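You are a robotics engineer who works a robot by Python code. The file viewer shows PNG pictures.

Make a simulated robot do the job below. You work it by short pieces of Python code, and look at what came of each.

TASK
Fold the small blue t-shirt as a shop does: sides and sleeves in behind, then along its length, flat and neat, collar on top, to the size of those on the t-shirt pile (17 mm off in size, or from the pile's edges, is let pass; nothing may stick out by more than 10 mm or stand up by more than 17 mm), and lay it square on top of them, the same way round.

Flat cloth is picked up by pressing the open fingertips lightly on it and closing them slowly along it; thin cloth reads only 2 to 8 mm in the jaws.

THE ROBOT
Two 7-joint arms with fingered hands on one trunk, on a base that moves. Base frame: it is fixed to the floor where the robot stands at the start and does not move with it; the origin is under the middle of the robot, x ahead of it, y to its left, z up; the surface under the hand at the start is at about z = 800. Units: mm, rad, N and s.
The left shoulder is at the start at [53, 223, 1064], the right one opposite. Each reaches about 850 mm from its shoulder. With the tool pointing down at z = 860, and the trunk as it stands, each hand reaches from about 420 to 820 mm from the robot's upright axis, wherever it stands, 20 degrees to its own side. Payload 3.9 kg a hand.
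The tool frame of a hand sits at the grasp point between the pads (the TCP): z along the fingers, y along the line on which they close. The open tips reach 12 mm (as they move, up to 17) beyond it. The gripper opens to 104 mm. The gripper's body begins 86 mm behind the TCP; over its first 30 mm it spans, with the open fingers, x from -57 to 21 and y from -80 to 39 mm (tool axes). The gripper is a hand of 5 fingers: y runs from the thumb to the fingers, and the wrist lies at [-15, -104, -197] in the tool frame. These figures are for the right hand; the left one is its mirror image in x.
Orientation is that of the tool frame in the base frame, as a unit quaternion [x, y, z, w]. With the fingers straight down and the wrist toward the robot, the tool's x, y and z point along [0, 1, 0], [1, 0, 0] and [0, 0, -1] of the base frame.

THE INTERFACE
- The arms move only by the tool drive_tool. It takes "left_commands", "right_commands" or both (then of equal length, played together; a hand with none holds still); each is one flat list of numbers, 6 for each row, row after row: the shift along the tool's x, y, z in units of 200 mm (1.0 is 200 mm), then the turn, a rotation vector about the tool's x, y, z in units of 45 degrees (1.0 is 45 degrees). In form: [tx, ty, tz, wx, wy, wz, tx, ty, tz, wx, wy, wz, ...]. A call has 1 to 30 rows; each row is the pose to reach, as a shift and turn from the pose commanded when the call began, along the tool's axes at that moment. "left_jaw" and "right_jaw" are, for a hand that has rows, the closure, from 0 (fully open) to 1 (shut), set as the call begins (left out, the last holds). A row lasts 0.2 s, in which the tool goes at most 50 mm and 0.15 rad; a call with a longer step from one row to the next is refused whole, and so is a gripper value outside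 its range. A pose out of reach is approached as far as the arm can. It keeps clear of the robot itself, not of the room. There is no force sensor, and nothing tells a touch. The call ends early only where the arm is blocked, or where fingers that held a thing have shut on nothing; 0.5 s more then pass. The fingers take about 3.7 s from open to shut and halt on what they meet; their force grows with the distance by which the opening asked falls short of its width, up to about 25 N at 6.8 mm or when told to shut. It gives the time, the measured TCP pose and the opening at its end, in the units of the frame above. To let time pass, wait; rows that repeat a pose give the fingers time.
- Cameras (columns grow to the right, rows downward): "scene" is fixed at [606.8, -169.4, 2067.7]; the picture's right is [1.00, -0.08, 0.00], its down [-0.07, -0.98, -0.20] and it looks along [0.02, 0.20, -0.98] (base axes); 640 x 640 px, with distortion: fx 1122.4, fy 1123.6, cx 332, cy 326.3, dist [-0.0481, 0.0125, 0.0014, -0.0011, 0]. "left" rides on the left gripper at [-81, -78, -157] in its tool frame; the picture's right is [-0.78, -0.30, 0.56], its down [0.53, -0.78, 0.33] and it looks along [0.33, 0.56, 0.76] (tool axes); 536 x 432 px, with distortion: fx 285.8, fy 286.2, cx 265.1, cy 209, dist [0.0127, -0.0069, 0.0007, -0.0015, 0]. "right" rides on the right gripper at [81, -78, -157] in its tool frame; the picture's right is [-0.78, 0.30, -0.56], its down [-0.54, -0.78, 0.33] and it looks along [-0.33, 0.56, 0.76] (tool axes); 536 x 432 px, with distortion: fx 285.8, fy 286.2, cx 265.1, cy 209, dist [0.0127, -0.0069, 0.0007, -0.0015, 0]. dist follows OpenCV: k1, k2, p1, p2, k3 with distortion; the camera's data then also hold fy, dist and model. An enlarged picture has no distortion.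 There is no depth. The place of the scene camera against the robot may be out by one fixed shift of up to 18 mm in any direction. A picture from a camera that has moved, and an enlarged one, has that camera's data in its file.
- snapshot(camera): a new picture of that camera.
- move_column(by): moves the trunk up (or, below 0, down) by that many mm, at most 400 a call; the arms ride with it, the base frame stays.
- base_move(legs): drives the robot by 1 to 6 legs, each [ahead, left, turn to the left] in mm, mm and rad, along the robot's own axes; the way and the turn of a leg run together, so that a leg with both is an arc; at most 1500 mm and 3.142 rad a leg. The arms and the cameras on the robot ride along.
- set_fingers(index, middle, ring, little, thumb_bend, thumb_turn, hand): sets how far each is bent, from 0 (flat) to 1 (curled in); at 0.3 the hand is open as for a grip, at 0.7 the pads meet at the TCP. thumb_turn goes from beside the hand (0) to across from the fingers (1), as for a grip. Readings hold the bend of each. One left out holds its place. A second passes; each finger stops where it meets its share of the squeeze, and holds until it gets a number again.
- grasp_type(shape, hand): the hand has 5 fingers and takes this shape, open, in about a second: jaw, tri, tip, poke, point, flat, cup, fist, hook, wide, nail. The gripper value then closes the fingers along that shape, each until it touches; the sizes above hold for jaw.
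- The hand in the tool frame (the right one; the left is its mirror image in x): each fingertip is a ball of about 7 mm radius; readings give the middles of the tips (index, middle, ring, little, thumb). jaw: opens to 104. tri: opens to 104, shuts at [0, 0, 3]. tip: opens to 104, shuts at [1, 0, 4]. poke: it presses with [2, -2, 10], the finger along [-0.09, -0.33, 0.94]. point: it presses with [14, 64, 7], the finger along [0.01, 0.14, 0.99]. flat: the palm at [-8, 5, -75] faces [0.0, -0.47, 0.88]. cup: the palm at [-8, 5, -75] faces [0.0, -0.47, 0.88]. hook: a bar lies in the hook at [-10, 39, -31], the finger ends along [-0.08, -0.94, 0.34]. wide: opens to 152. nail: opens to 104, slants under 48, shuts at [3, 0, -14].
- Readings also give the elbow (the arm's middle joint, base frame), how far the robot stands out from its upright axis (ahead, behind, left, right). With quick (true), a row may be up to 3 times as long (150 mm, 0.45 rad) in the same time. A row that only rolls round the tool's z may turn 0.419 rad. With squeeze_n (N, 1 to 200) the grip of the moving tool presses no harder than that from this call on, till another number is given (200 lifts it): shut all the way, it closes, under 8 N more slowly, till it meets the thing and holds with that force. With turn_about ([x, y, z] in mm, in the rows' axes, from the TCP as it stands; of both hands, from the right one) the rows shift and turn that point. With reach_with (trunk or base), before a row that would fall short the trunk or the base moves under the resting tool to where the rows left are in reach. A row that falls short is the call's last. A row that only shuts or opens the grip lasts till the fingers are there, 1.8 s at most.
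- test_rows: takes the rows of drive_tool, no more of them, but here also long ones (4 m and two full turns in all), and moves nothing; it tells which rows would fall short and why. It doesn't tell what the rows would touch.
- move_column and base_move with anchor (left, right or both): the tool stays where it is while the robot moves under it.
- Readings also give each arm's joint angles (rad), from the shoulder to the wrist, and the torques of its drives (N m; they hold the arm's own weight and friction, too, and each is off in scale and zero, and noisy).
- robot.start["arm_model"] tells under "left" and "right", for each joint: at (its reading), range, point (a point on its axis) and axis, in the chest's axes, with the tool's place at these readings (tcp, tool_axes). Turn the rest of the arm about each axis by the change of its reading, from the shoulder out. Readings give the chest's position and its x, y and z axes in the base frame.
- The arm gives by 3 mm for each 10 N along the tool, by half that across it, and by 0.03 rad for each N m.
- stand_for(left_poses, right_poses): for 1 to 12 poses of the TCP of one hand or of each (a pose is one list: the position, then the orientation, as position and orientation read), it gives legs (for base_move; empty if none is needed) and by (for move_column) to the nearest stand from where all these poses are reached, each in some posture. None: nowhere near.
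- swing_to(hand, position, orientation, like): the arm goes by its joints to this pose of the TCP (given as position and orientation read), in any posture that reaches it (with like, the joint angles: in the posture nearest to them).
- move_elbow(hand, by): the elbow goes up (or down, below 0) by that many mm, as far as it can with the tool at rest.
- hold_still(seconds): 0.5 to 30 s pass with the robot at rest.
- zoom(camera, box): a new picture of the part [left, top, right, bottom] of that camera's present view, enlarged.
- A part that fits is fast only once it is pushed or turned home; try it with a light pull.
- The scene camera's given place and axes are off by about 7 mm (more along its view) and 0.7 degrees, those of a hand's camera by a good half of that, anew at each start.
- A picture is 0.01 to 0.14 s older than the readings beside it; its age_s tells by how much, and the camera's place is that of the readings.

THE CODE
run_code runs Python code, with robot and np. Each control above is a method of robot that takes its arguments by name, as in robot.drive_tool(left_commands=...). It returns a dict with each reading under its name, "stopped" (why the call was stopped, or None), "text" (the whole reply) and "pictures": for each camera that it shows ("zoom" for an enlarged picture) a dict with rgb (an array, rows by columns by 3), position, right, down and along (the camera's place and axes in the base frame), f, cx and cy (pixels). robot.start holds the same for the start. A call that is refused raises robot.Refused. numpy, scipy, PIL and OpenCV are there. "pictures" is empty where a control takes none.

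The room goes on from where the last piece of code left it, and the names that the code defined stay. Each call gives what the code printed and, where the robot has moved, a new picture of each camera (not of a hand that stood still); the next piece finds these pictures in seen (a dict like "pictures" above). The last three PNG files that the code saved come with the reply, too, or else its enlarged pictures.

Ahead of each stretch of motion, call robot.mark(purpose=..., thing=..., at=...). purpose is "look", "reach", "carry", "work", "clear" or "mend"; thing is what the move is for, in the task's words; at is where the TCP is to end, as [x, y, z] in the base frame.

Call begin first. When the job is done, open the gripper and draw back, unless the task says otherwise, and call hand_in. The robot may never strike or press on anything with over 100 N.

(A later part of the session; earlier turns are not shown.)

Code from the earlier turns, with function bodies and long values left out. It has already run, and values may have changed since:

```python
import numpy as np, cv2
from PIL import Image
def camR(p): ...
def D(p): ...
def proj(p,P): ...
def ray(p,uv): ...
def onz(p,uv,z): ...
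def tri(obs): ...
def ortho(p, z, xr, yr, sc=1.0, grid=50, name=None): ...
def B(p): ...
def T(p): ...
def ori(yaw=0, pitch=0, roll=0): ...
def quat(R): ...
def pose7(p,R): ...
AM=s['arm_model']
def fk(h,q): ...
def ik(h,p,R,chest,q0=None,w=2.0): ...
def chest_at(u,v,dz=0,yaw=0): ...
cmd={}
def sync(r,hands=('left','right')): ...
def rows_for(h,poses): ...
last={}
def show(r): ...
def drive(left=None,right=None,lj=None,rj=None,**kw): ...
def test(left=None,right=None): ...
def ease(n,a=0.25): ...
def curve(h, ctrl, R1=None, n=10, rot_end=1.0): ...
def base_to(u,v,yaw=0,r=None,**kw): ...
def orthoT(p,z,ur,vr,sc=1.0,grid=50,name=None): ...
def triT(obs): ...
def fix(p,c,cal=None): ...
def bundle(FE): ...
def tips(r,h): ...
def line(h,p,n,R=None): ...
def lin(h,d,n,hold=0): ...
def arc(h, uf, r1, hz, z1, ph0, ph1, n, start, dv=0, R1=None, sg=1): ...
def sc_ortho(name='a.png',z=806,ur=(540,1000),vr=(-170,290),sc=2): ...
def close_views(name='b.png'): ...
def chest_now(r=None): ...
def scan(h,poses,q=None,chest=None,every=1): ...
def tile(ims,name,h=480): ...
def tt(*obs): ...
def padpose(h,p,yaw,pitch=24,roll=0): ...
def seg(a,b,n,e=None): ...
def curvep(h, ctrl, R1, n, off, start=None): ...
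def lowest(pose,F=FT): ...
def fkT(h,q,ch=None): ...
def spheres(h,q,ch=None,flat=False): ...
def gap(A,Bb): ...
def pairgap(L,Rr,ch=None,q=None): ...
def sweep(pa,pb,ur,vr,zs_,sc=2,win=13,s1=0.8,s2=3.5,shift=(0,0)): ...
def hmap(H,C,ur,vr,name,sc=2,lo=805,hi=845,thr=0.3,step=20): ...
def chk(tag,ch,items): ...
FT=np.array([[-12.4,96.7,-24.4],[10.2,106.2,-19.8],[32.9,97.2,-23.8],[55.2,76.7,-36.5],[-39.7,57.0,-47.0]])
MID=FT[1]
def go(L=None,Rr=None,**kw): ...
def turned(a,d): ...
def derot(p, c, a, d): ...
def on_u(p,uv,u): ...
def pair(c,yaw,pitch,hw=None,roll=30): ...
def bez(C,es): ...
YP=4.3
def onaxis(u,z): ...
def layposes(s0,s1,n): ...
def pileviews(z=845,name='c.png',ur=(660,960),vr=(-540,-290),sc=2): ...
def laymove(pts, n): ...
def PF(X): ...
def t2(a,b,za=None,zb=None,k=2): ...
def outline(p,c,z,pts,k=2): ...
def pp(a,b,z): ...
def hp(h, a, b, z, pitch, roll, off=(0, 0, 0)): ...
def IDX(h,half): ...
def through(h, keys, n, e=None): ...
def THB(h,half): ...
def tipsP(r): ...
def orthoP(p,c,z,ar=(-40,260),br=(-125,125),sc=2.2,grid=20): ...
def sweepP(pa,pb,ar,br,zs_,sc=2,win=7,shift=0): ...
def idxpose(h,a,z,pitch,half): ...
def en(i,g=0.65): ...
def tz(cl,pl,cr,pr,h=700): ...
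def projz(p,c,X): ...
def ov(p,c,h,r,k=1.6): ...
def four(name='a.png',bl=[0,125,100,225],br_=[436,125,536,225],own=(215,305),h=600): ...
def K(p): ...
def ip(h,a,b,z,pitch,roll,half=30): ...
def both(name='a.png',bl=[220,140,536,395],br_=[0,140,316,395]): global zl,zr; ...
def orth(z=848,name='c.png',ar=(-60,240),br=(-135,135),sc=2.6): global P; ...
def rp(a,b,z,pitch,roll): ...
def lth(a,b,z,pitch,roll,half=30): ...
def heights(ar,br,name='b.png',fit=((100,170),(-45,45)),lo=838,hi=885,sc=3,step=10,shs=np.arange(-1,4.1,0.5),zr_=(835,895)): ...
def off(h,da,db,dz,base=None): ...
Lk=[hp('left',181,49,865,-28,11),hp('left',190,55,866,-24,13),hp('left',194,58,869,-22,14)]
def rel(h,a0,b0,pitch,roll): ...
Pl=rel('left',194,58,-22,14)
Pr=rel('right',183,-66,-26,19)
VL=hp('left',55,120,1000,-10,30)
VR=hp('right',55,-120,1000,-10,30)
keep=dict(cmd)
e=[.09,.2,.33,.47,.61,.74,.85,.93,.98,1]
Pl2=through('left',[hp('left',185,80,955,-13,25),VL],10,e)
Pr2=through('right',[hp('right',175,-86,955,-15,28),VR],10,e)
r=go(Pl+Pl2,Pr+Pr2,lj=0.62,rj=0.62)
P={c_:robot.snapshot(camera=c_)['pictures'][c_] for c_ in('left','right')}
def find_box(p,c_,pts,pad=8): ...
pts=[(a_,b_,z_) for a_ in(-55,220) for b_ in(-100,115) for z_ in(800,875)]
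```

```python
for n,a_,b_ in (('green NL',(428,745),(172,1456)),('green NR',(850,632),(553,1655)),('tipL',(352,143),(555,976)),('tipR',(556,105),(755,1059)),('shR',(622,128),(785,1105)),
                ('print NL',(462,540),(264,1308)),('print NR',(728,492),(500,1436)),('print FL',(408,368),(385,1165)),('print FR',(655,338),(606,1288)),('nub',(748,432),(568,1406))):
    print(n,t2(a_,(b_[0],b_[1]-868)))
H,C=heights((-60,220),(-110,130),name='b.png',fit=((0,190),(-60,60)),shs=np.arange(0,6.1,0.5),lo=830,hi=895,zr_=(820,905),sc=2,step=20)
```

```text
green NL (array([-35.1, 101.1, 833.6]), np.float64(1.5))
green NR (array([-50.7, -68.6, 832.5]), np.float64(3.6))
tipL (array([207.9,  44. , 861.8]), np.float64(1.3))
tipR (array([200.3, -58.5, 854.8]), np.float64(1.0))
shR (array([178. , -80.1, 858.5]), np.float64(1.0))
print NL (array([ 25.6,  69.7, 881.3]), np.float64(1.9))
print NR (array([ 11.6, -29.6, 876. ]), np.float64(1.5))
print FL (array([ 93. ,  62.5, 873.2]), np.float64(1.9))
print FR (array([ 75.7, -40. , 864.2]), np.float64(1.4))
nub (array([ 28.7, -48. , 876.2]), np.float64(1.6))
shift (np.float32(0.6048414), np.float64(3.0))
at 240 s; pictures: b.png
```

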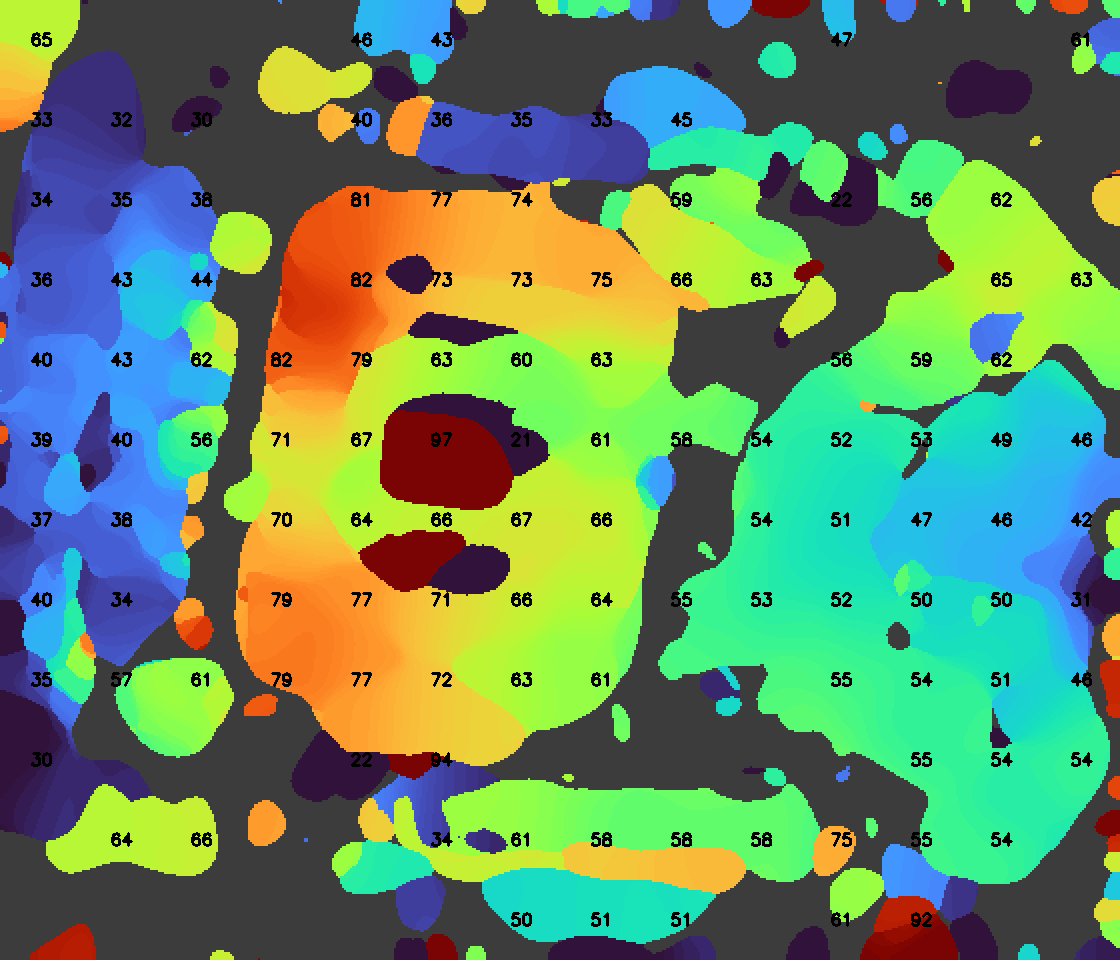

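```python
c=robot.zoom(camera='left',box=[270,270,350,370])['pictures']['zoom'];a=robot.zoom(camera='right',box=[155,275,245,375])['pictures']['zoom']
tile([en(c,.6),en(a,.5)],'a.png',h=760)
print([np.round(PF(T(P[c_]['position']))) for c_ in P])
print(FT,MID)
print(np.round(AM['left']['range'],2).tolist(),np.round(AM['right']['range'],2).tolist())
```

```text
[array([  10.,  128., 1187.]), array([  10., -130., 1187.])]
[[-12.4  96.7 -24.4]
 [ 10.2 106.2 -19.8]
 [ 32.9  97.2 -23.8]
 [ 55.2  76.7 -36.5]
 [-39.7  57.  -47. ]] [ 10.2 106.2 -19.8]
[[-1.15, 2.97], [-0.4, 2.57], [-2.57, 2.57], [0.03, 2.51], [-2.86, 2.86], [-2.01, 2.01], [-3.0, 3.0]] [[-1.15, 2.97], [-0.4, 2.57], [-2.57, 2.57], [0.03, 2.51], [-2.86, 2.86], [-2.01, 2.01], [-3.0, 3.0]]
at 240 s; pictures: a.png
```

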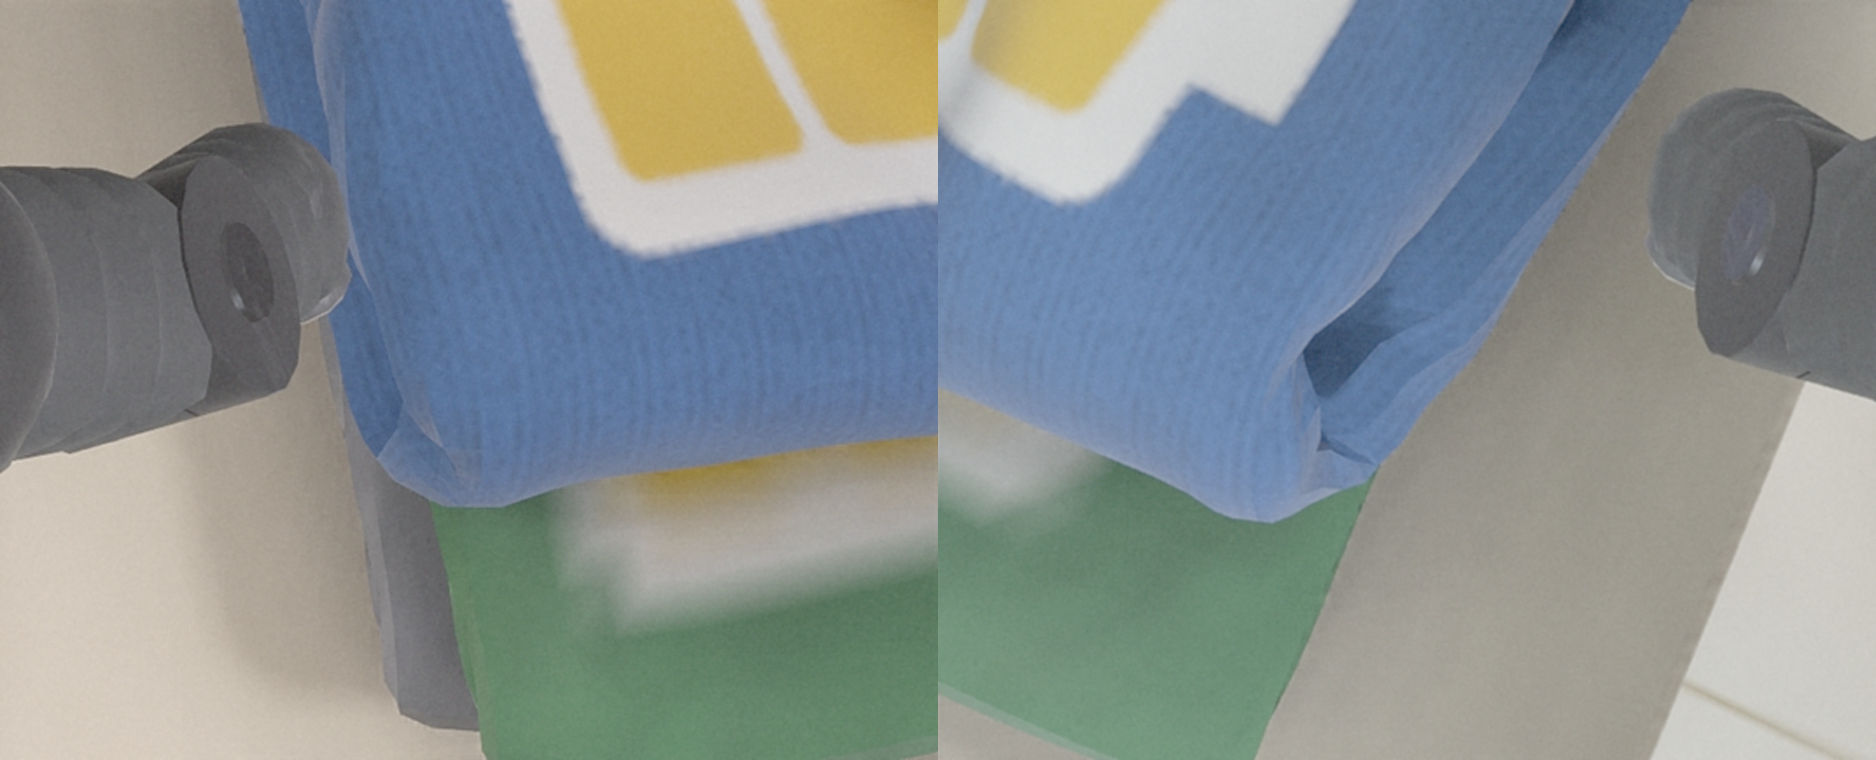

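```python
Image.fromarray(np.hstack([orthoP(P[c_],c_,830,ar=(-80,60),br=(-100,130),sc=4,grid=10) for c_ in P])).save('c.png')
QO=np.array([-50.,16.]);QA=np.radians(-4.5)
def qp(a,b,z): return pp(QO[0]+a*np.cos(QA)-b*np.sin(QA),QO[1]+a*np.sin(QA)+b*np.cos(QA),z)
def QF(X):
    Y=np.array(PF(X),float);d=Y[...,:2]-QO;Y[...,0]=d[...,0]*np.cos(QA)+d[...,1]*np.sin(QA);Y[...,1]=-d[...,0]*np.sin(QA)+d[...,1]*np.cos(QA);return Y
YQ=YP+np.degrees(QA)
FTR=FT*[-1,1,1]
def qpose(a,b,z,yaw,pitch,roll,off): R=ori(YQ+yaw,pitch,roll);return (B(qp(a,b,z))-R@np.array(off,float),R)
def ftq(pose,F): return np.round(QF(T(pose[0]+F@pose[1].T))).astype(int).tolist()
ch=chest_now()
for yaw in (-90,-75,-60):
    Lp=qpose(68,-70,864,yaw,24,0,FT[1]);print(yaw,ftq(Lp,FT))
    scan('left',seg(cmd['left'],Lp,12),every=6)
for pitch in (-20,-30):
    for a_ in(-10,26):
        Rp=qpose(a_,0,826,0,pitch,0,(FTR[0]+FTR[2])/2);print(pitch,ftq(Rp,FTR))
        scan('right',seg(cmd['right'],Rp,12),every=12)
```

```text
-90 [[45, -59, 864], [68, -70, 864], [91, -60, 864], [113, -36, 867], [18, -14, 869]]
   left [ 726. -347.  901.] err 0.0 margin 0.54 [ 1.81  0.61 -1.75  1.97  1.11 -0.55  1.09] elbow [ 599.  104. 1091.] wrist [ 695. -226. 1016.]
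   left [ 707. -393.  803.] err 0.0 margin 0.86 [ 1.43  0.46 -1.58  1.66  1.93 -0.5  -0.74] elbow [609.  60. 982.] wrist [ 722. -266.  914.]
-75 [[43, -66, 864], [68, -70, 864], [87, -55, 864], [103, -26, 867], [5, -29, 869]]
   left [ 715. -350.  901.] err 0.0 margin 0.45 [ 1.82  0.58 -1.74  2.06  0.88 -0.72  1.41] elbow [ 604.   96. 1094.] wrist [ 669. -237. 1020.]
   left [ 684. -399.  803.] err 0.0 margin 0.61 [ 1.68  0.45 -1.95  1.9   0.52 -0.25  0.97] elbow [ 622.   56. 1050.] wrist [ 666. -271.  914.]
-60 [[43, -72, 864], [68, -70, 864], [83, -50, 864], [90, -18, 867], [-3, -46, 869]]
   left [ 705. -355.  901.] err 0.0 margin 0.39 [ 1.85  0.52 -1.75  2.13  0.78 -0.9   1.64] elbow [ 612.   77. 1102.] wrist [ 645. -253. 1023.]
   left [ 664. -410.  803.] err 0.0 margin 0.45 [ 1.62  0.39 -1.91  2.06  0.19 -0.69  1.4 ] elbow [ 627.   37. 1030.] wrist [ 613. -292.  914.]
-20 [[-10, 23, 826], [-3, 0, 819], [-10, -23, 826], [-25, -45, 845], [-40, 50, 861]]
   right [ 540. -401.  837.] err 12.1 margin 0.03 [ 2.47  0.41 -2.37  2.48  1.39 -0.87  1.93] elbow [ 528. -629. 1268.] wrist [ 538. -411. 1005.]
-20 [[26, 23, 826], [33, 0, 819], [26, -23, 826], [11, -45, 845], [-4, 50, 861]]
   right [ 576. -401.  837.] err 0.0 margin 0.09 [ 1.47  0.72 -1.36  2.42  1.18 -1.75  1.58] elbow [ 544. -715. 1008.] wrist [ 561. -416. 1005.]
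-30 [[-10, 23, 826], [-4, 0, 818], [-10, -23, 826], [-21, -45, 847], [-33, 50, 866]]
   right [ 543. -401.  854.] err 0.0 margin 0.11 [ 1.52  0.72 -1.33  2.4   1.43 -1.76  1.61] elbow [ 547. -714. 1022.] wrist [ 558. -416. 1022.]
-30 [[26, 23, 826], [32, 0, 818], [26, -23, 826], [15, -45, 847], [3, 50, 866]]
   right [ 579. -401.  854.] err 0.0 margin 0.24 [ 1.52  0.71 -1.33  2.28  1.41 -1.74  1.49] elbow [ 549. -712. 1023.] wrist [ 594. -416. 1022.]
at 240 s; pictures: c.png
```

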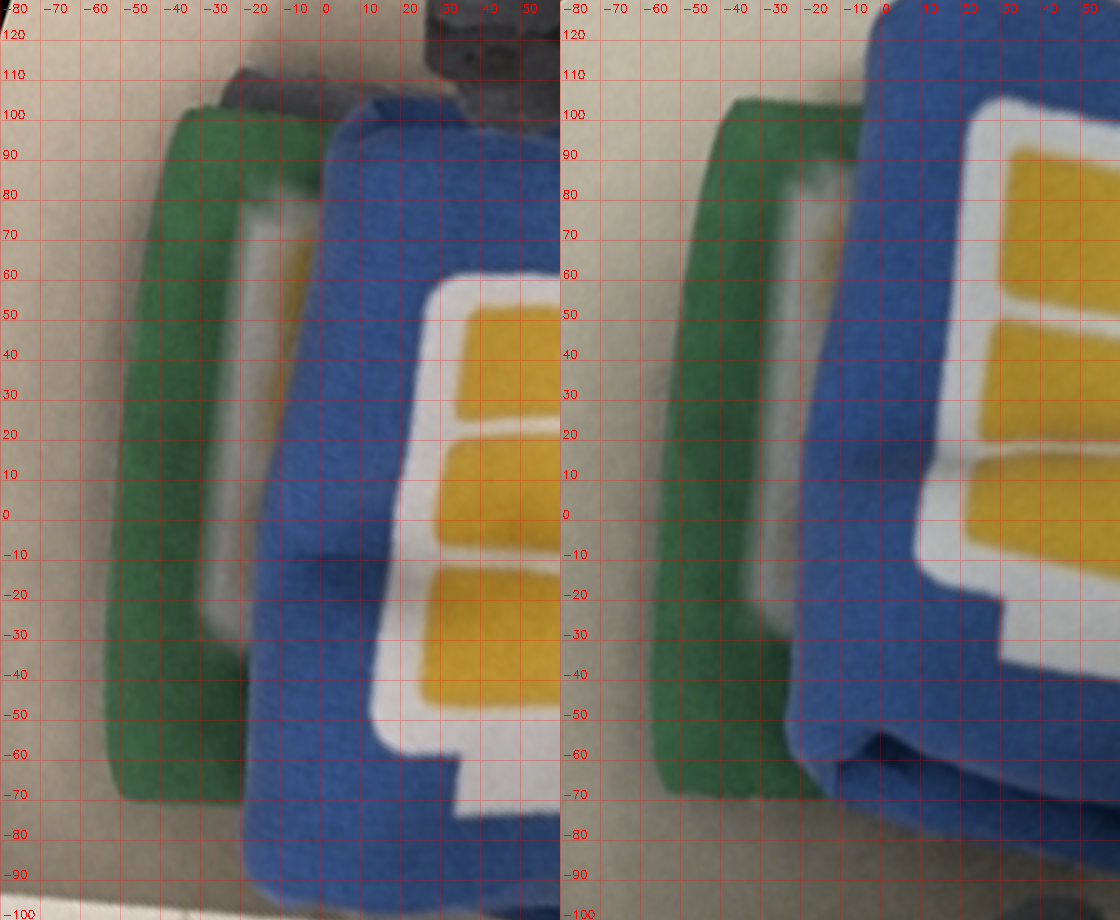

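```python
QO=np.array([-53.,17.]);QA=np.radians(-5);YQ=YP+np.degrees(QA)
def gapflat(L,Rr,q=None):
    ch=chest_now();a,b=q or (np.array(last['r']['left_joint angles']),np.array(last['r']['right_joint angles']));g=[];mm=[];el=[]
    for (p,R),(p2,R2) in zip(L,Rr):
        a,e1,m1,pa=ik('left',p,R,ch,a);b,e2,m2,pb=ik('right',p2,R2,ch,b)
        g.append(gap(spheres('left',a,ch,True),spheres('right',b,ch,True)));mm.append((max(e1,e2),m1,m2));el.append((T(pa[3])[2],T(pb[3])[2]))
    mm=np.array(mm);print('gap',np.round(g).astype(int),'err %.1f margins %.2f %.2f'%(mm[:,0].max(),mm[:,1].min(),mm[:,2].min()),np.round(a,2),np.round(b,2),'elbow z min',np.round(np.min(el,0)));return a,b
for roll in (10,-10): print(roll,ftq(qpose(54,0,856,-90,10,roll,FT[0]),FT))
MR=(FTR[0]+FTR[2])/2
Lp=qpose(54,0,860,-90,10,10,FT[0]);Lup=qpose(56,8,905,-84,8,6,FT[0])
Rp=qpose(-16,0,827,0,-34,0,MR);Rup=qpose(-25,-10,880,0,-32,3,MR)
Pl=through('left',[Lup,Lp],24);Pr=through('right',[Rup,Rp],24)
gapflat(Pl,Pr)
for i in range(0,24,3): print(ftq(Pl[i],FT)[1],ftq(Pr[i],FTR)[1])
gapflat([Lp],[qpose(28,0,827,0,-34,0,MR)]);print(ftq(Lp,FT),ftq(qpose(28,0,827,0,-34,0,MR),FTR))
print(robot.test_rows(left_commands=rows_for('left',Pl),right_commands=rows_for('right',Pr))['text'])
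```

```text
10 [[54, 0, 856], [77, -9, 857], [99, 1, 863], [118, 24, 876], [23, 42, 866]]
-10 [[54, 0, 856], [75, -11, 849], [99, -2, 848], [123, 20, 853], [31, 44, 876]]
gap [184 175 163 149 133 118 105  94  85  78  73  68  64  60  54  49  44  39
  37  34  32  31  31  31] err 0.0 margins 0.49 0.07 [ 1.65  0.6  -1.71  1.85  1.59 -0.58 -0.39] [ 1.57  0.72 -1.35  2.37  1.53 -1.74  1.61] elbow z min [1046. 1033.]
[203, 137, 993] [220, -134, 993]
[196, 118, 993] [174, -114, 988]
[182, 86, 987] [107, -84, 975]
[160, 54, 974] [53, -57, 955]
[133, 28, 954] [15, -36, 931]
[102, 9, 926] [-9, -20, 902]
[78, -1, 895] [-20, -9, 870]
[77, -7, 869] [-14, -2, 831]
gap [-10] err 0.0 margins 0.66 0.26 [ 1.63  0.6  -1.69  1.85  1.58 -0.6  -0.39] [ 1.56  0.7  -1.34  2.22  1.5  -1.74  1.47] elbow z min [1042. 1030.]
[[54, 0, 860], [77, -9, 861], [99, 1, 867], [118, 24, 880], [23, 42, 870]] [[28, 23, 827], [33, 0, 818], [28, -23, 827], [18, -45, 849], [8, 50, 868]]
every row is in reach
left fingertips at the last pose, as now bent (base frame): [[630.0, -482.0, 821.0], [647.0, -484.0, 824.0], [662.0, -487.0, 831.0], [674.0, -489.0, 846.0], [647.0, -431.0, 813.0]]
right fingertips at the last pose, as now bent (base frame): [[468.0, -496.0, 842.0], [464.0, -513.0, 842.0], [463.0, -530.0, 846.0], [468.0, -546.0, 854.0], [423.0, -493.0, 874.0]]
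at 240 s; pictures: scene
```

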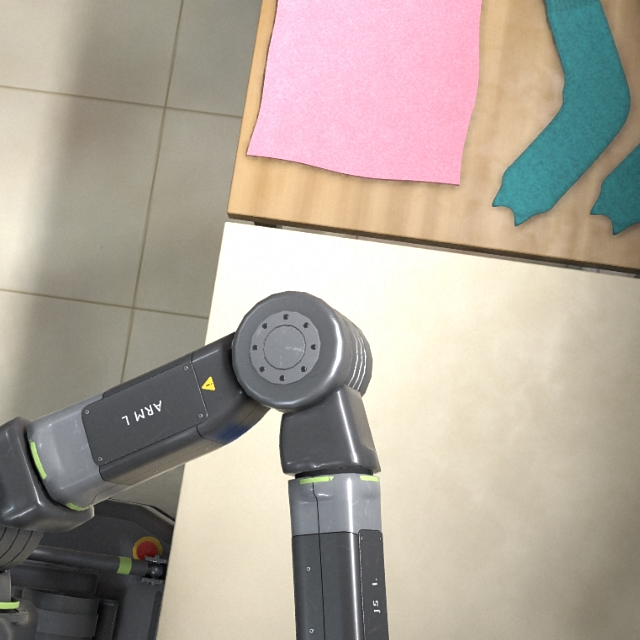

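```python
robot.mark(purpose='mend',thing='small blue t-shirt',at=Lp[0].tolist())
r=robot.grasp_type(shape='flat',hand='left');show(r)
r=robot.set_fingers(index=0,middle=0.07,ring=0,little=0,hand='right');show(r)
print(r['left_fingertips'],r['left_bend']);print(r['right_fingertips'],r['right_bend'])
FR=np.array(r['right_fingertips'])
```

```text
t 240.8 stopped None
  left T [ 746.3 -300.1  999.7] off cmd [ 0.5  0.1 -0.3] rot off [ 0.  0. -0.] w 96.0 q [2.046, 0.597, -1.593, 1.943, 1.396, -1.15, 1.775]
  right T [ 764.3 -540.   999.6] off cmd [ 0.5 -0.4 -0.4] rot off [0.3 0.2 0.1] w 38.5 q [1.546, 1.075, -0.979, 1.723, 1.677, -1.365, 0.745]
t 242.1 stopped None
  left T [ 746.2 -300.   999.7] off cmd [ 0.4  0.2 -0.3] rot off [ 0.  0. -0.] w 0.0 q [2.046, 0.597, -1.593, 1.943, 1.396, -1.15, 1.775]
  right T [ 764.3 -539.9  999.6] off cmd [ 0.4 -0.3 -0.4] rot off [0.3 0.2 0.1] w 67.2 q [1.546, 1.075, -0.979, 1.723, 1.677, -1.365, 0.745]
[[-12.8, 96.4, -24.1], [10.6, 105.1, -20.2], [32.7, 96.4, -23.6], [55.2, 76.2, -35.7], [-42.7, 56.3, -46.7]] [0.0, 0.0, 0.0, 0.0, 0.32, 0.0]
[[7.5, 54.2, 3.0], [-11.0, 52.4, 7.2], [-28.5, 54.5, 0.1], [-45.4, 49.4, -15.1], [0.3, -28.4, 2.8]] [0.35, 0.34, 0.35, 0.41, 0.49, 1.0]
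at 242 s; pictures: scene, right, left
```

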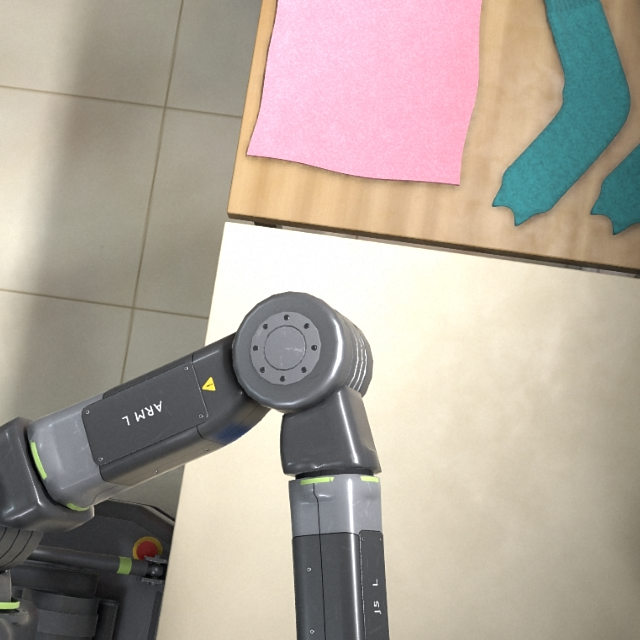

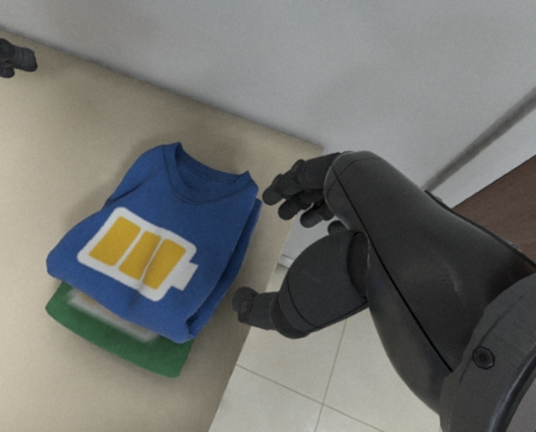

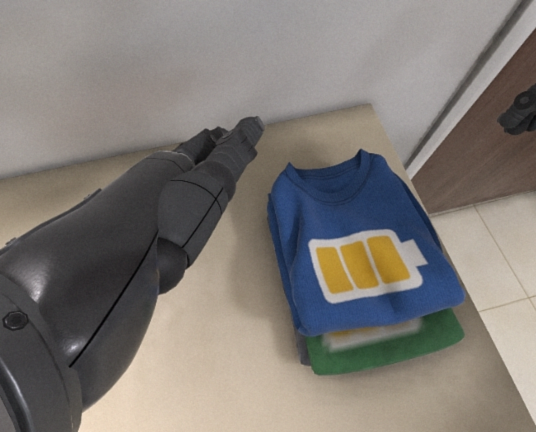

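```python
Lp=qpose(54,0,864,-96,10,10,FT[0]);Lup=qpose(56,8,905,-88,8,7,FT[0])
Rp=qpose(-20,0,846,0,-34,0,MR);Rup=qpose(-10,-25,895,0,-31,8,MR)
Pl=through('left',[Lup,Lp],22);Pr=through('right',[Rup,Rp],22)
gapflat(Pl,Pr)
r=go(Pl,Pr)
print(r['left_elbow'],r['right_elbow'])
def tq(r): return {h:np.round(QF(T(tips(r,h)))).astype(int).tolist() for h in cmd}
print(tq(r));print(r['left_fingertips'],r['left_bend']);print(r['right_fingertips'],r['right_bend']);print(r['left_joint torques'])
```

```text
gap [185 176 165 151 135 121 108  96  86  77  69  63  57  52  47  43  37  36
  33  32  31  31] err 0.0 margins 0.50 0.11 [ 1.59  0.57 -1.61  1.76  1.76 -0.69 -0.66] [ 1.6   0.71 -1.31  2.37  1.59 -1.77  1.63] elbow z min [1031. 1043.]
t 247.2 stopped None
  left T [ 727.9 -322.3  825.4] off cmd [ 1.   0.5 -0.3] rot off [-0.   0.1 -0.3] w 0.0 q [1.593, 0.578, -1.62, 1.766, 1.758, -0.681, -0.654]
  right T [ 532.3 -399.3  880.1] off cmd [ 0.2  0.1 -0.1] rot off [-0. -0.  0.] w 96.0 q [1.592, 0.705, -1.297, 2.379, 1.59, -1.777, 1.634]
[610.0, -27.0, 1033.0] [401.0, -806.0, 1041.0]
{'left': [[55, 1, 863], [78, -10, 865], [99, -3, 871], [122, 18, 883], [28, 47, 873]], 'right': [[-40, 20, 843], [-27, -1, 835], [-19, -22, 846], [-35, -41, 866], [-139, 11, 894]]}
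[[-12.8, 96.4, -24.1], [10.6, 105.1, -20.2], [31.8, 96.7, -23.7], [55.2, 76.2, -35.7], [-41.1, 55.8, -46.7]] [0.0, 0.0, 0.0, 0.0, 0.7, 0.0]
[[9.9, 82.5, -10.3], [-11.3, 97.2, -11.2], [-31.9, 97.7, -24.1], [-51.4, 73.3, -32.6], [0.3, -28.4, 2.8]] [0.12, 0.07, 0.0, 0.03, 0.61, 1.0]
[17.33, -0.94, 6.19, 1.28, 0.35, 0.92, 0.07]
at 247 s; pictures: scene, right, left
```

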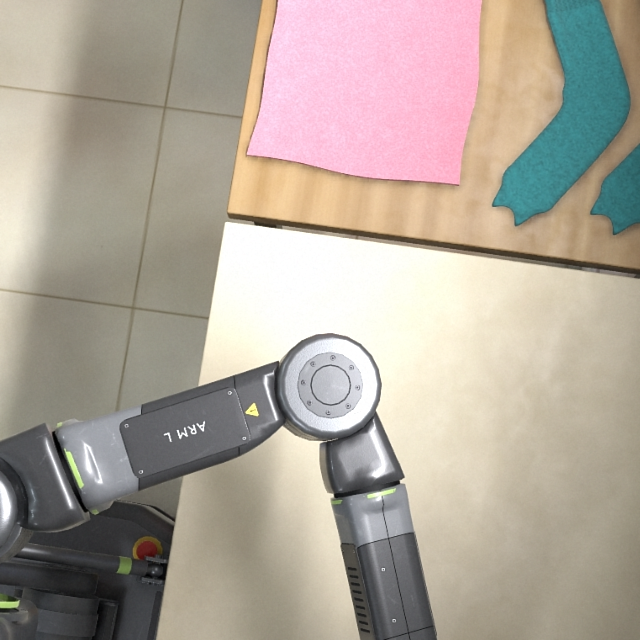

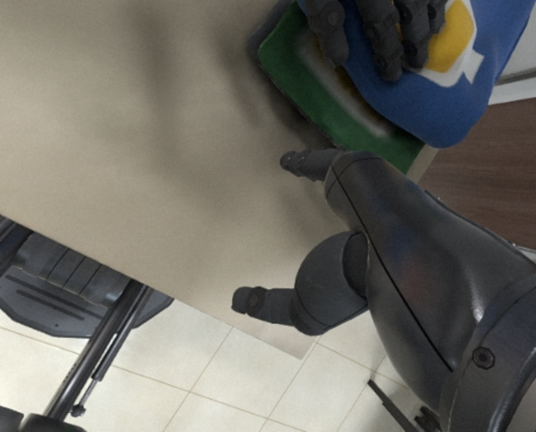

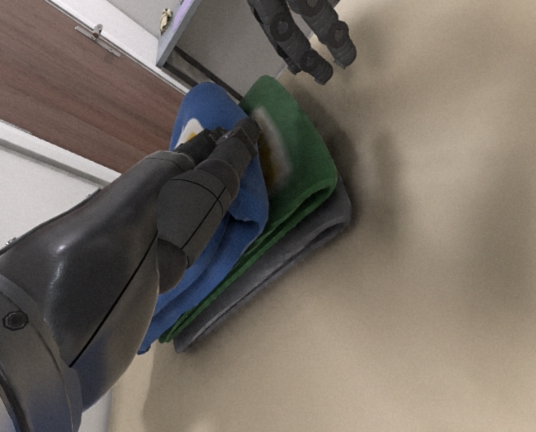

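```python
r=robot.set_fingers(index=0,middle=0.05,ring=0,little=0,hand='right');show(r)
print(r['right_fingertips'],r['right_bend'],tq(r))
zl=robot.zoom(camera='left',box=[100,30,400,370])['pictures']['zoom'];zr=robot.zoom(camera='right',box=[240,0,536,200])['pictures']['zoom']
Image.fromarray(cv2.resize(en(zl,.7)['rgb'],None,fx=2.6,fy=2.6,interpolation=cv2.INTER_CUBIC)).save('a.png')
Image.fromarray(cv2.resize(en(zr,.6)['rgb'],None,fx=2,fy=2,interpolation=cv2.INTER_CUBIC)).save('b.png')
print(np.round(QF(T(zl['position']))),np.round(QF(T(zr['position']))))
```

```text
t 248.6 stopped None
  left T [ 727.4 -322.2  825.4] off cmd [ 0.6  0.6 -0.3] rot off [-0.1 -0.   0.2] w 0.0 q [1.59, 0.578, -1.614, 1.763, 1.768, -0.688, -0.67]
  right T [ 532.5 -399.2  880.3] off cmd [0.4 0.2 0.1] rot off [-0.1  0.1  0. ] w 95.5 q [1.592, 0.707, -1.297, 2.379, 1.59, -1.777, 1.634]
[[10.0, 80.6, -9.8], [-10.7, 98.8, -12.3], [-31.9, 97.7, -24.1], [-52.8, 73.8, -33.0], [0.3, -28.4, 2.8]] [0.12, 0.05, 0.0, 0.02, 0.69, 1.0] {'left': [[54, 1, 863], [77, -10, 865], [98, -3, 871], [121, 18, 883], [27, 47, 873]], 'right': [[-41, 20, 843], [-25, 0, 835], [-19, -22, 846], [-34, -42, 866], [-139, 11, 894]]}
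[-15. 202. 949.] [ -91.   91. 1054.]
at 249 s; pictures: scene, a.png, b.png
```

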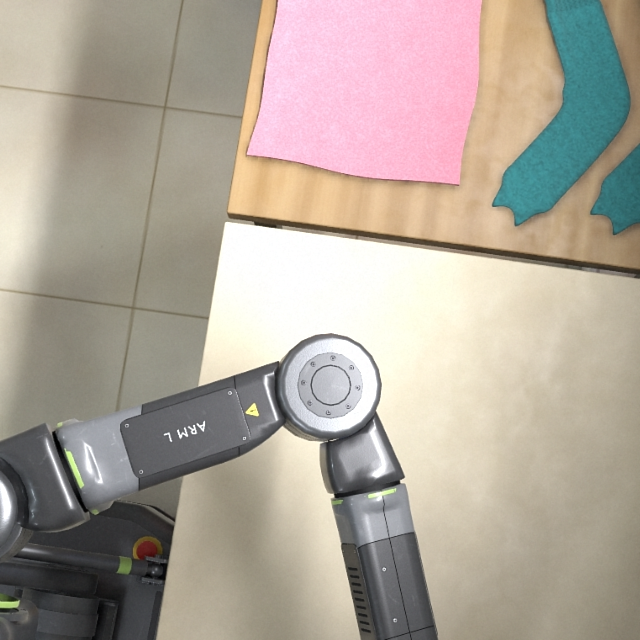

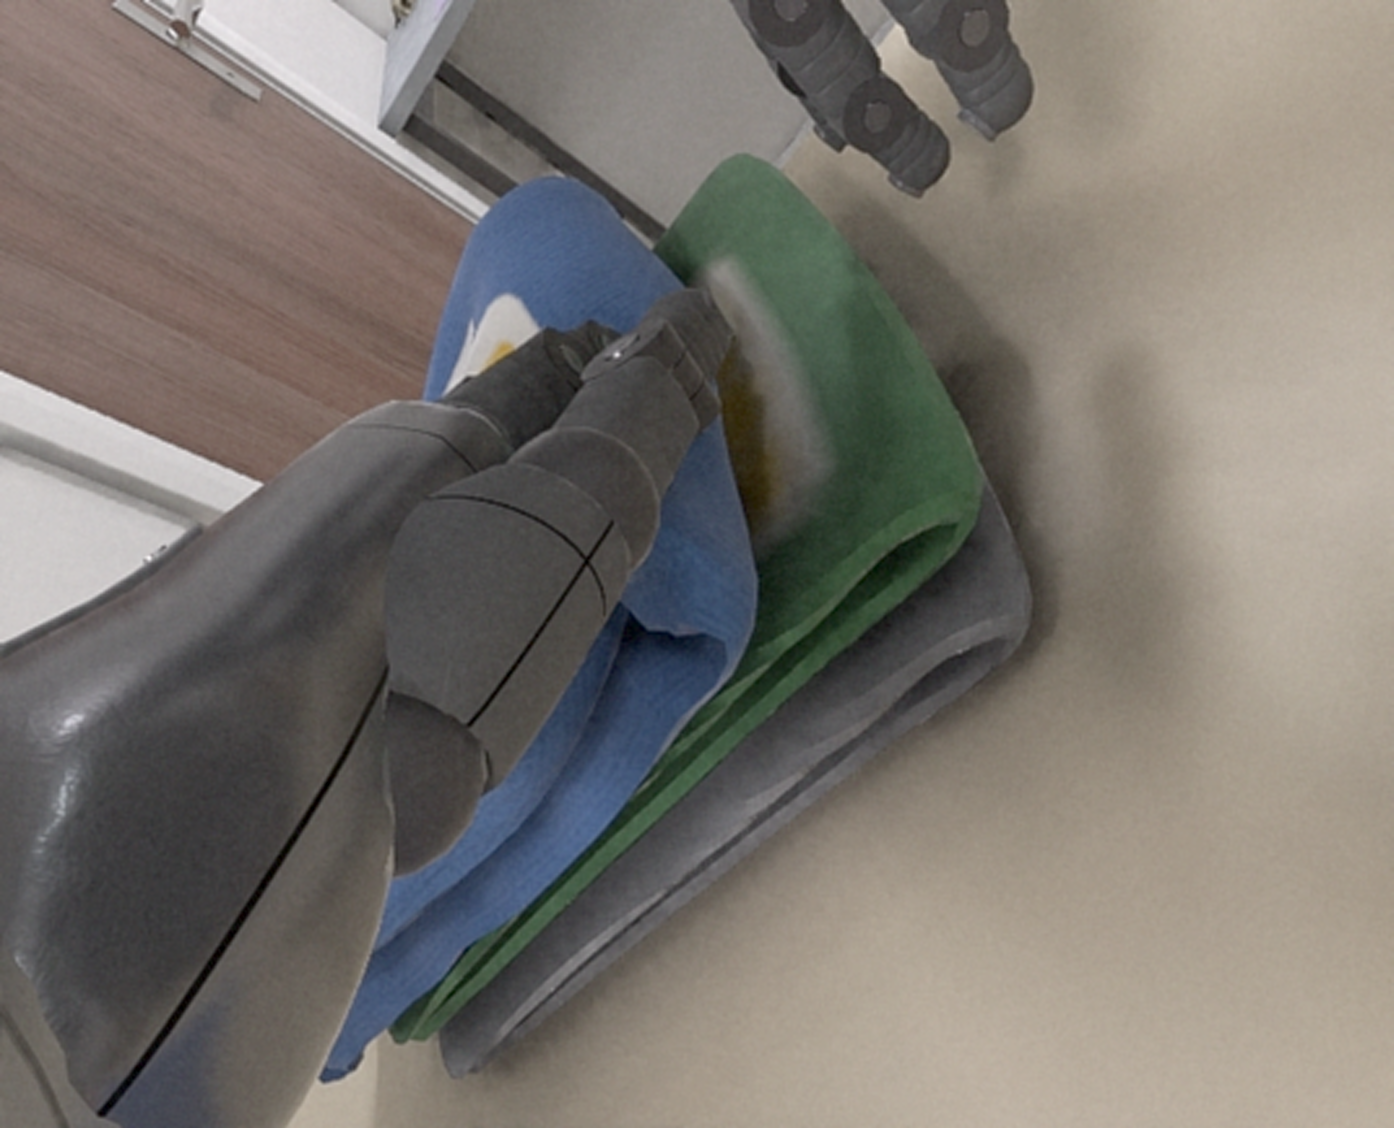

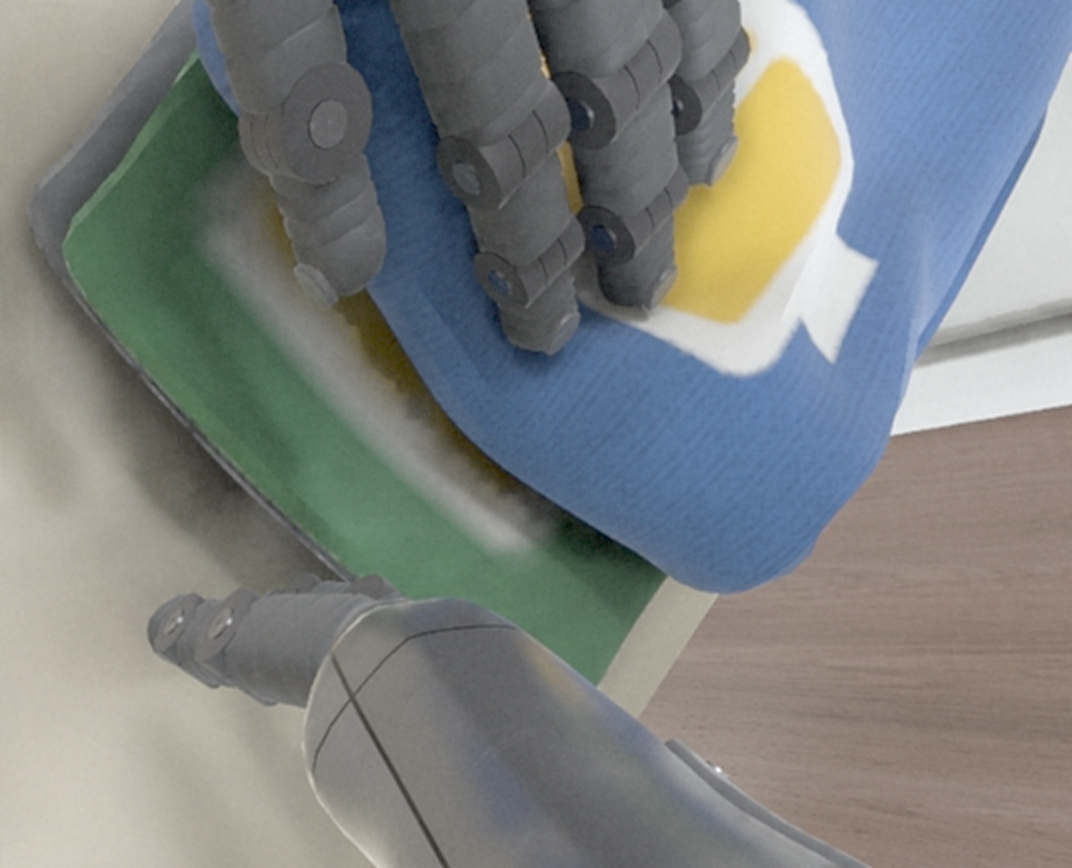

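```python
r=robot.set_fingers(middle=0.17,hand='right');show(r)
FR=np.array(r['right_fingertips']);print(FR.tolist(),r['right_bend'])
MR=(FR[0]+FR[2])/2
from scipy.optimize import fsolve
def res(x):
    p=qpose(-14,0,826,x[0],-30,x[1],MR);q=QF(T(p[0]+FR@p[1].T));return [q[0,0]-q[2,0],q[0,2]-q[2,2]]
yr=fsolve(res,[20,0]);print(yr)
Rp=qpose(-14,0,826,yr[0],-30,yr[1],MR);print(ftq(Rp,FR))
Lp=qpose(54,0,855,-96,10,10,FT[0])
Pl=seg(cmd['left'],Lp,7);Pr=seg(cmd['right'],Rp,7)
q=gapflat(Pl,Pr);gapflat([Lp],[qpose(28,0,826,yr[0],-30,yr[1],MR)],q)
```

```text
t 249.9 stopped None
  left T [ 727.4 -322.1  825.3] off cmd [ 0.5  0.7 -0.4] rot off [-0.1 -0.   0.2] w 0.0 q [1.59, 0.578, -1.614, 1.763, 1.768, -0.688, -0.67]
  right T [ 532.5 -399.2  880.3] off cmd [0.4 0.2 0.1] rot off [-0.1  0.1  0. ] w 93.8 q [1.592, 0.707, -1.297, 2.379, 1.59, -1.777, 1.634]
[[9.5, 80.0, -7.9], [-11.2, 81.3, -1.6], [-31.9, 97.7, -24.1], [-52.9, 74.7, -35.2], [0.3, -28.4, 2.8]] [0.14, 0.16, 0.0, 0.0, 0.6, 1.0]
[-25.28519962   8.08142464]
[[-14, 24, 826], [-25, 8, 817], [-14, -24, 826], [-38, -37, 844], [-108, 60, 870]]
gap [30 28 25 18 12  7  5] err 0.0 margins 0.76 0.12 [ 1.58  0.57 -1.62  1.75  1.75 -0.67 -0.67] [ 1.52  0.67 -1.34  2.39  1.38 -1.73  2.17] elbow z min [1027. 1022.]
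gap [-13] err 0.0 margins 0.76 0.26 [ 1.58  0.57 -1.62  1.75  1.75 -0.67 -0.67] [ 1.53  0.67 -1.34  2.25  1.37 -1.7   2.03] elbow z min [1027. 1023.]
at 250 s; pictures: scene
```

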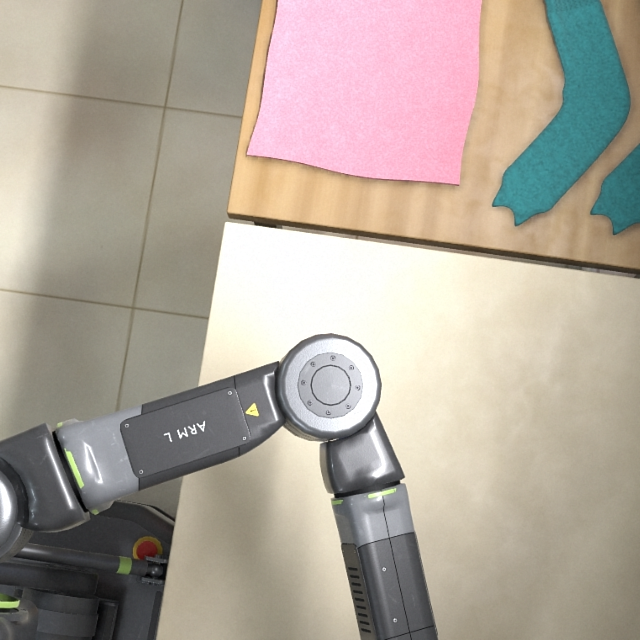

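```python
r=robot.set_fingers(middle=0.2,ring=0.14,little=0.2,hand='right');show(r)
FR=np.array(r['right_fingertips']);print(FR.tolist(),r['right_bend'])
MR=(FR[0]+FR[2])/2
def res(x):
    p=qpose(-14,0,826,x[0],-27,x[1],MR);q=QF(T(p[0]+FR@p[1].T));return [q[0,0]-q[2,0],q[0,2]-q[2,2]]
yr=fsolve(res,[0,0]);print(yr)
Rp=qpose(-14,0,826,yr[0],-27,yr[1],MR);print(ftq(Rp,FR))
Pl=seg(cmd['left'],Lp,7);Pr=seg(cmd['right'],Rp,7)
q=gapflat(Pl,Pr);q=gapflat([Lp],[qpose(28,0,826,yr[0],-27,yr[1],MR)],q)
SA=spheres('left',q[0],None,True);SB=spheres('right',q[1],None,False)
print(gap(SA,SB));dd=np.linalg.norm(SA[0][:,None]-SB[0][None],axis=2)-SA[1][:,None]-SB[1][None];print(np.unravel_index(dd.argmin(),dd.shape))
```

```text
t 251.3 stopped None
  left T [ 727.4 -322.1  825.3] off cmd [ 0.5  0.7 -0.4] rot off [-0.1 -0.   0.2] w 0.0 q [1.59, 0.578, -1.614, 1.763, 1.768, -0.688, -0.67]
  right T [ 532.5 -399.2  880.3] off cmd [0.4 0.2 0.1] rot off [-0.1  0.1  0. ] w 97.0 q [1.592, 0.707, -1.297, 2.379, 1.59, -1.777, 1.634]
[[9.7, 82.8, -11.3], [-10.9, 77.1, -0.3], [-29.7, 81.9, -10.1], [-46.5, 63.5, -23.5], [0.3, -28.4, 2.8]] [0.12, 0.2, 0.14, 0.21, 0.37, 1.0]
[ 1.46798306 -1.07794368]
[[-14, 20, 826], [-23, -1, 819], [-14, -20, 826], [-24, -37, 847], [-119, 7, 864]]
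gap [29 27 25 23 21 20 19] err 0.0 margins 0.76 0.11 [ 1.58  0.57 -1.62  1.75  1.75 -0.67 -0.67] [ 1.55  0.72 -1.36  2.4   1.38 -1.75  1.58] elbow z min [1027. 1030.]
gap [-19] err 0.0 margins 0.76 0.26 [ 1.58  0.57 -1.62  1.75  1.75 -0.67 -0.67] [ 1.56  0.71 -1.37  2.26  1.37 -1.72  1.45] elbow z min [1027. 1032.]
16.916676339524088
(np.int64(11), np.int64(3))
at 251 s; pictures: scene, right
```

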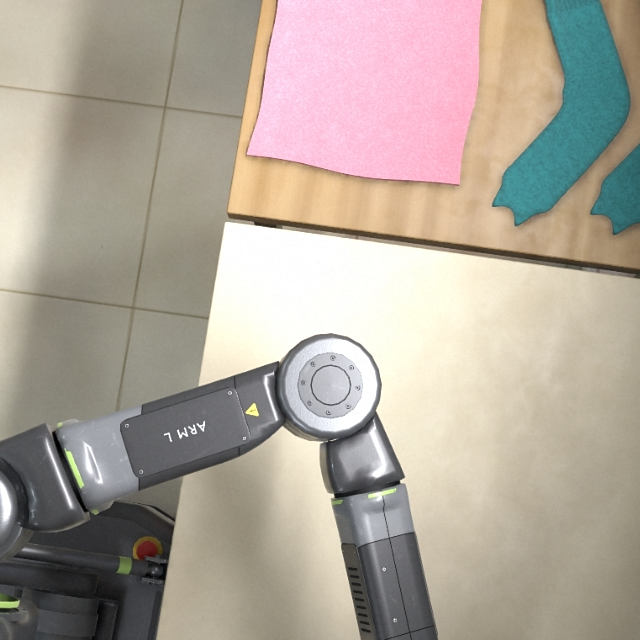

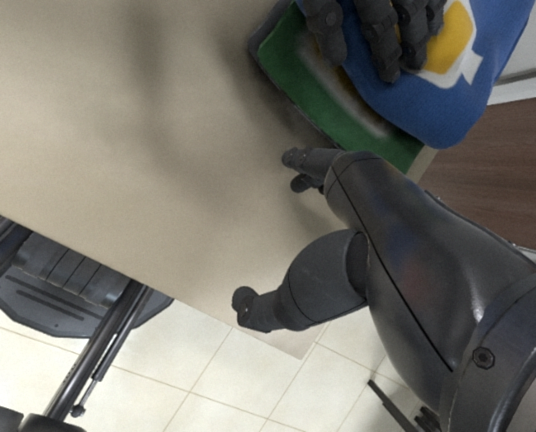

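```python
robot.mark(purpose='mend',thing='t-shirt pile',at=Rp[0].tolist())
r=go(Pl,Pr)
print(tq(r));print(r['left_fingertips'],r['left_bend']);print(r['left_joint torques'])
def side(name='a.png'):
    global zl,zr
    zl=robot.zoom(camera='left',box=[100,30,400,370])['pictures']['zoom'];zr=robot.zoom(camera='right',box=[240,0,536,240])['pictures']['zoom']
    Image.fromarray(np.hstack([cv2.resize(en(i,.65)['rgb'],None,fx=1.8,fy=1.8,interpolation=cv2.INTER_CUBIC) for i in(zl,zr)])).save(name);return zl,zr
s0=side()
```

```text
t 253.2 stopped None
  left T [ 727.  -322.4  817.3] off cmd [0.1 0.4 0.6] rot off [-0.4 -0.1  0.1] w 0.0 q [1.592, 0.576, -1.641, 1.759, 1.775, -0.66, -0.684]
  right T [ 553.6 -401.9  853.3] off cmd [ 0.1  0.2 -0.4] rot off [ 0.1 -0.   0.1] w 95.5 q [1.555, 0.71, -1.361, 2.402, 1.389, -1.756, 1.59]
{'left': [[54, 1, 857], [76, -12, 858], [97, -3, 863], [121, 18, 875], [27, 47, 866]], 'right': [[-16, 20, 826], [-23, -1, 819], [-14, -20, 826], [-24, -36, 846], [-119, 8, 864]]}
[[-12.4, 96.3, -25.4], [10.6, 107.1, -20.0], [31.8, 96.7, -23.7], [55.2, 76.2, -35.7], [-41.1, 55.8, -46.7]] [0.0, 0.0, 0.0, 0.0, 0.7, 0.0]
[16.14, -0.13, 5.25, 0.89, 0.36, 0.57, -0.02]
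at 254 s; pictures: scene, right, left, a.png
```

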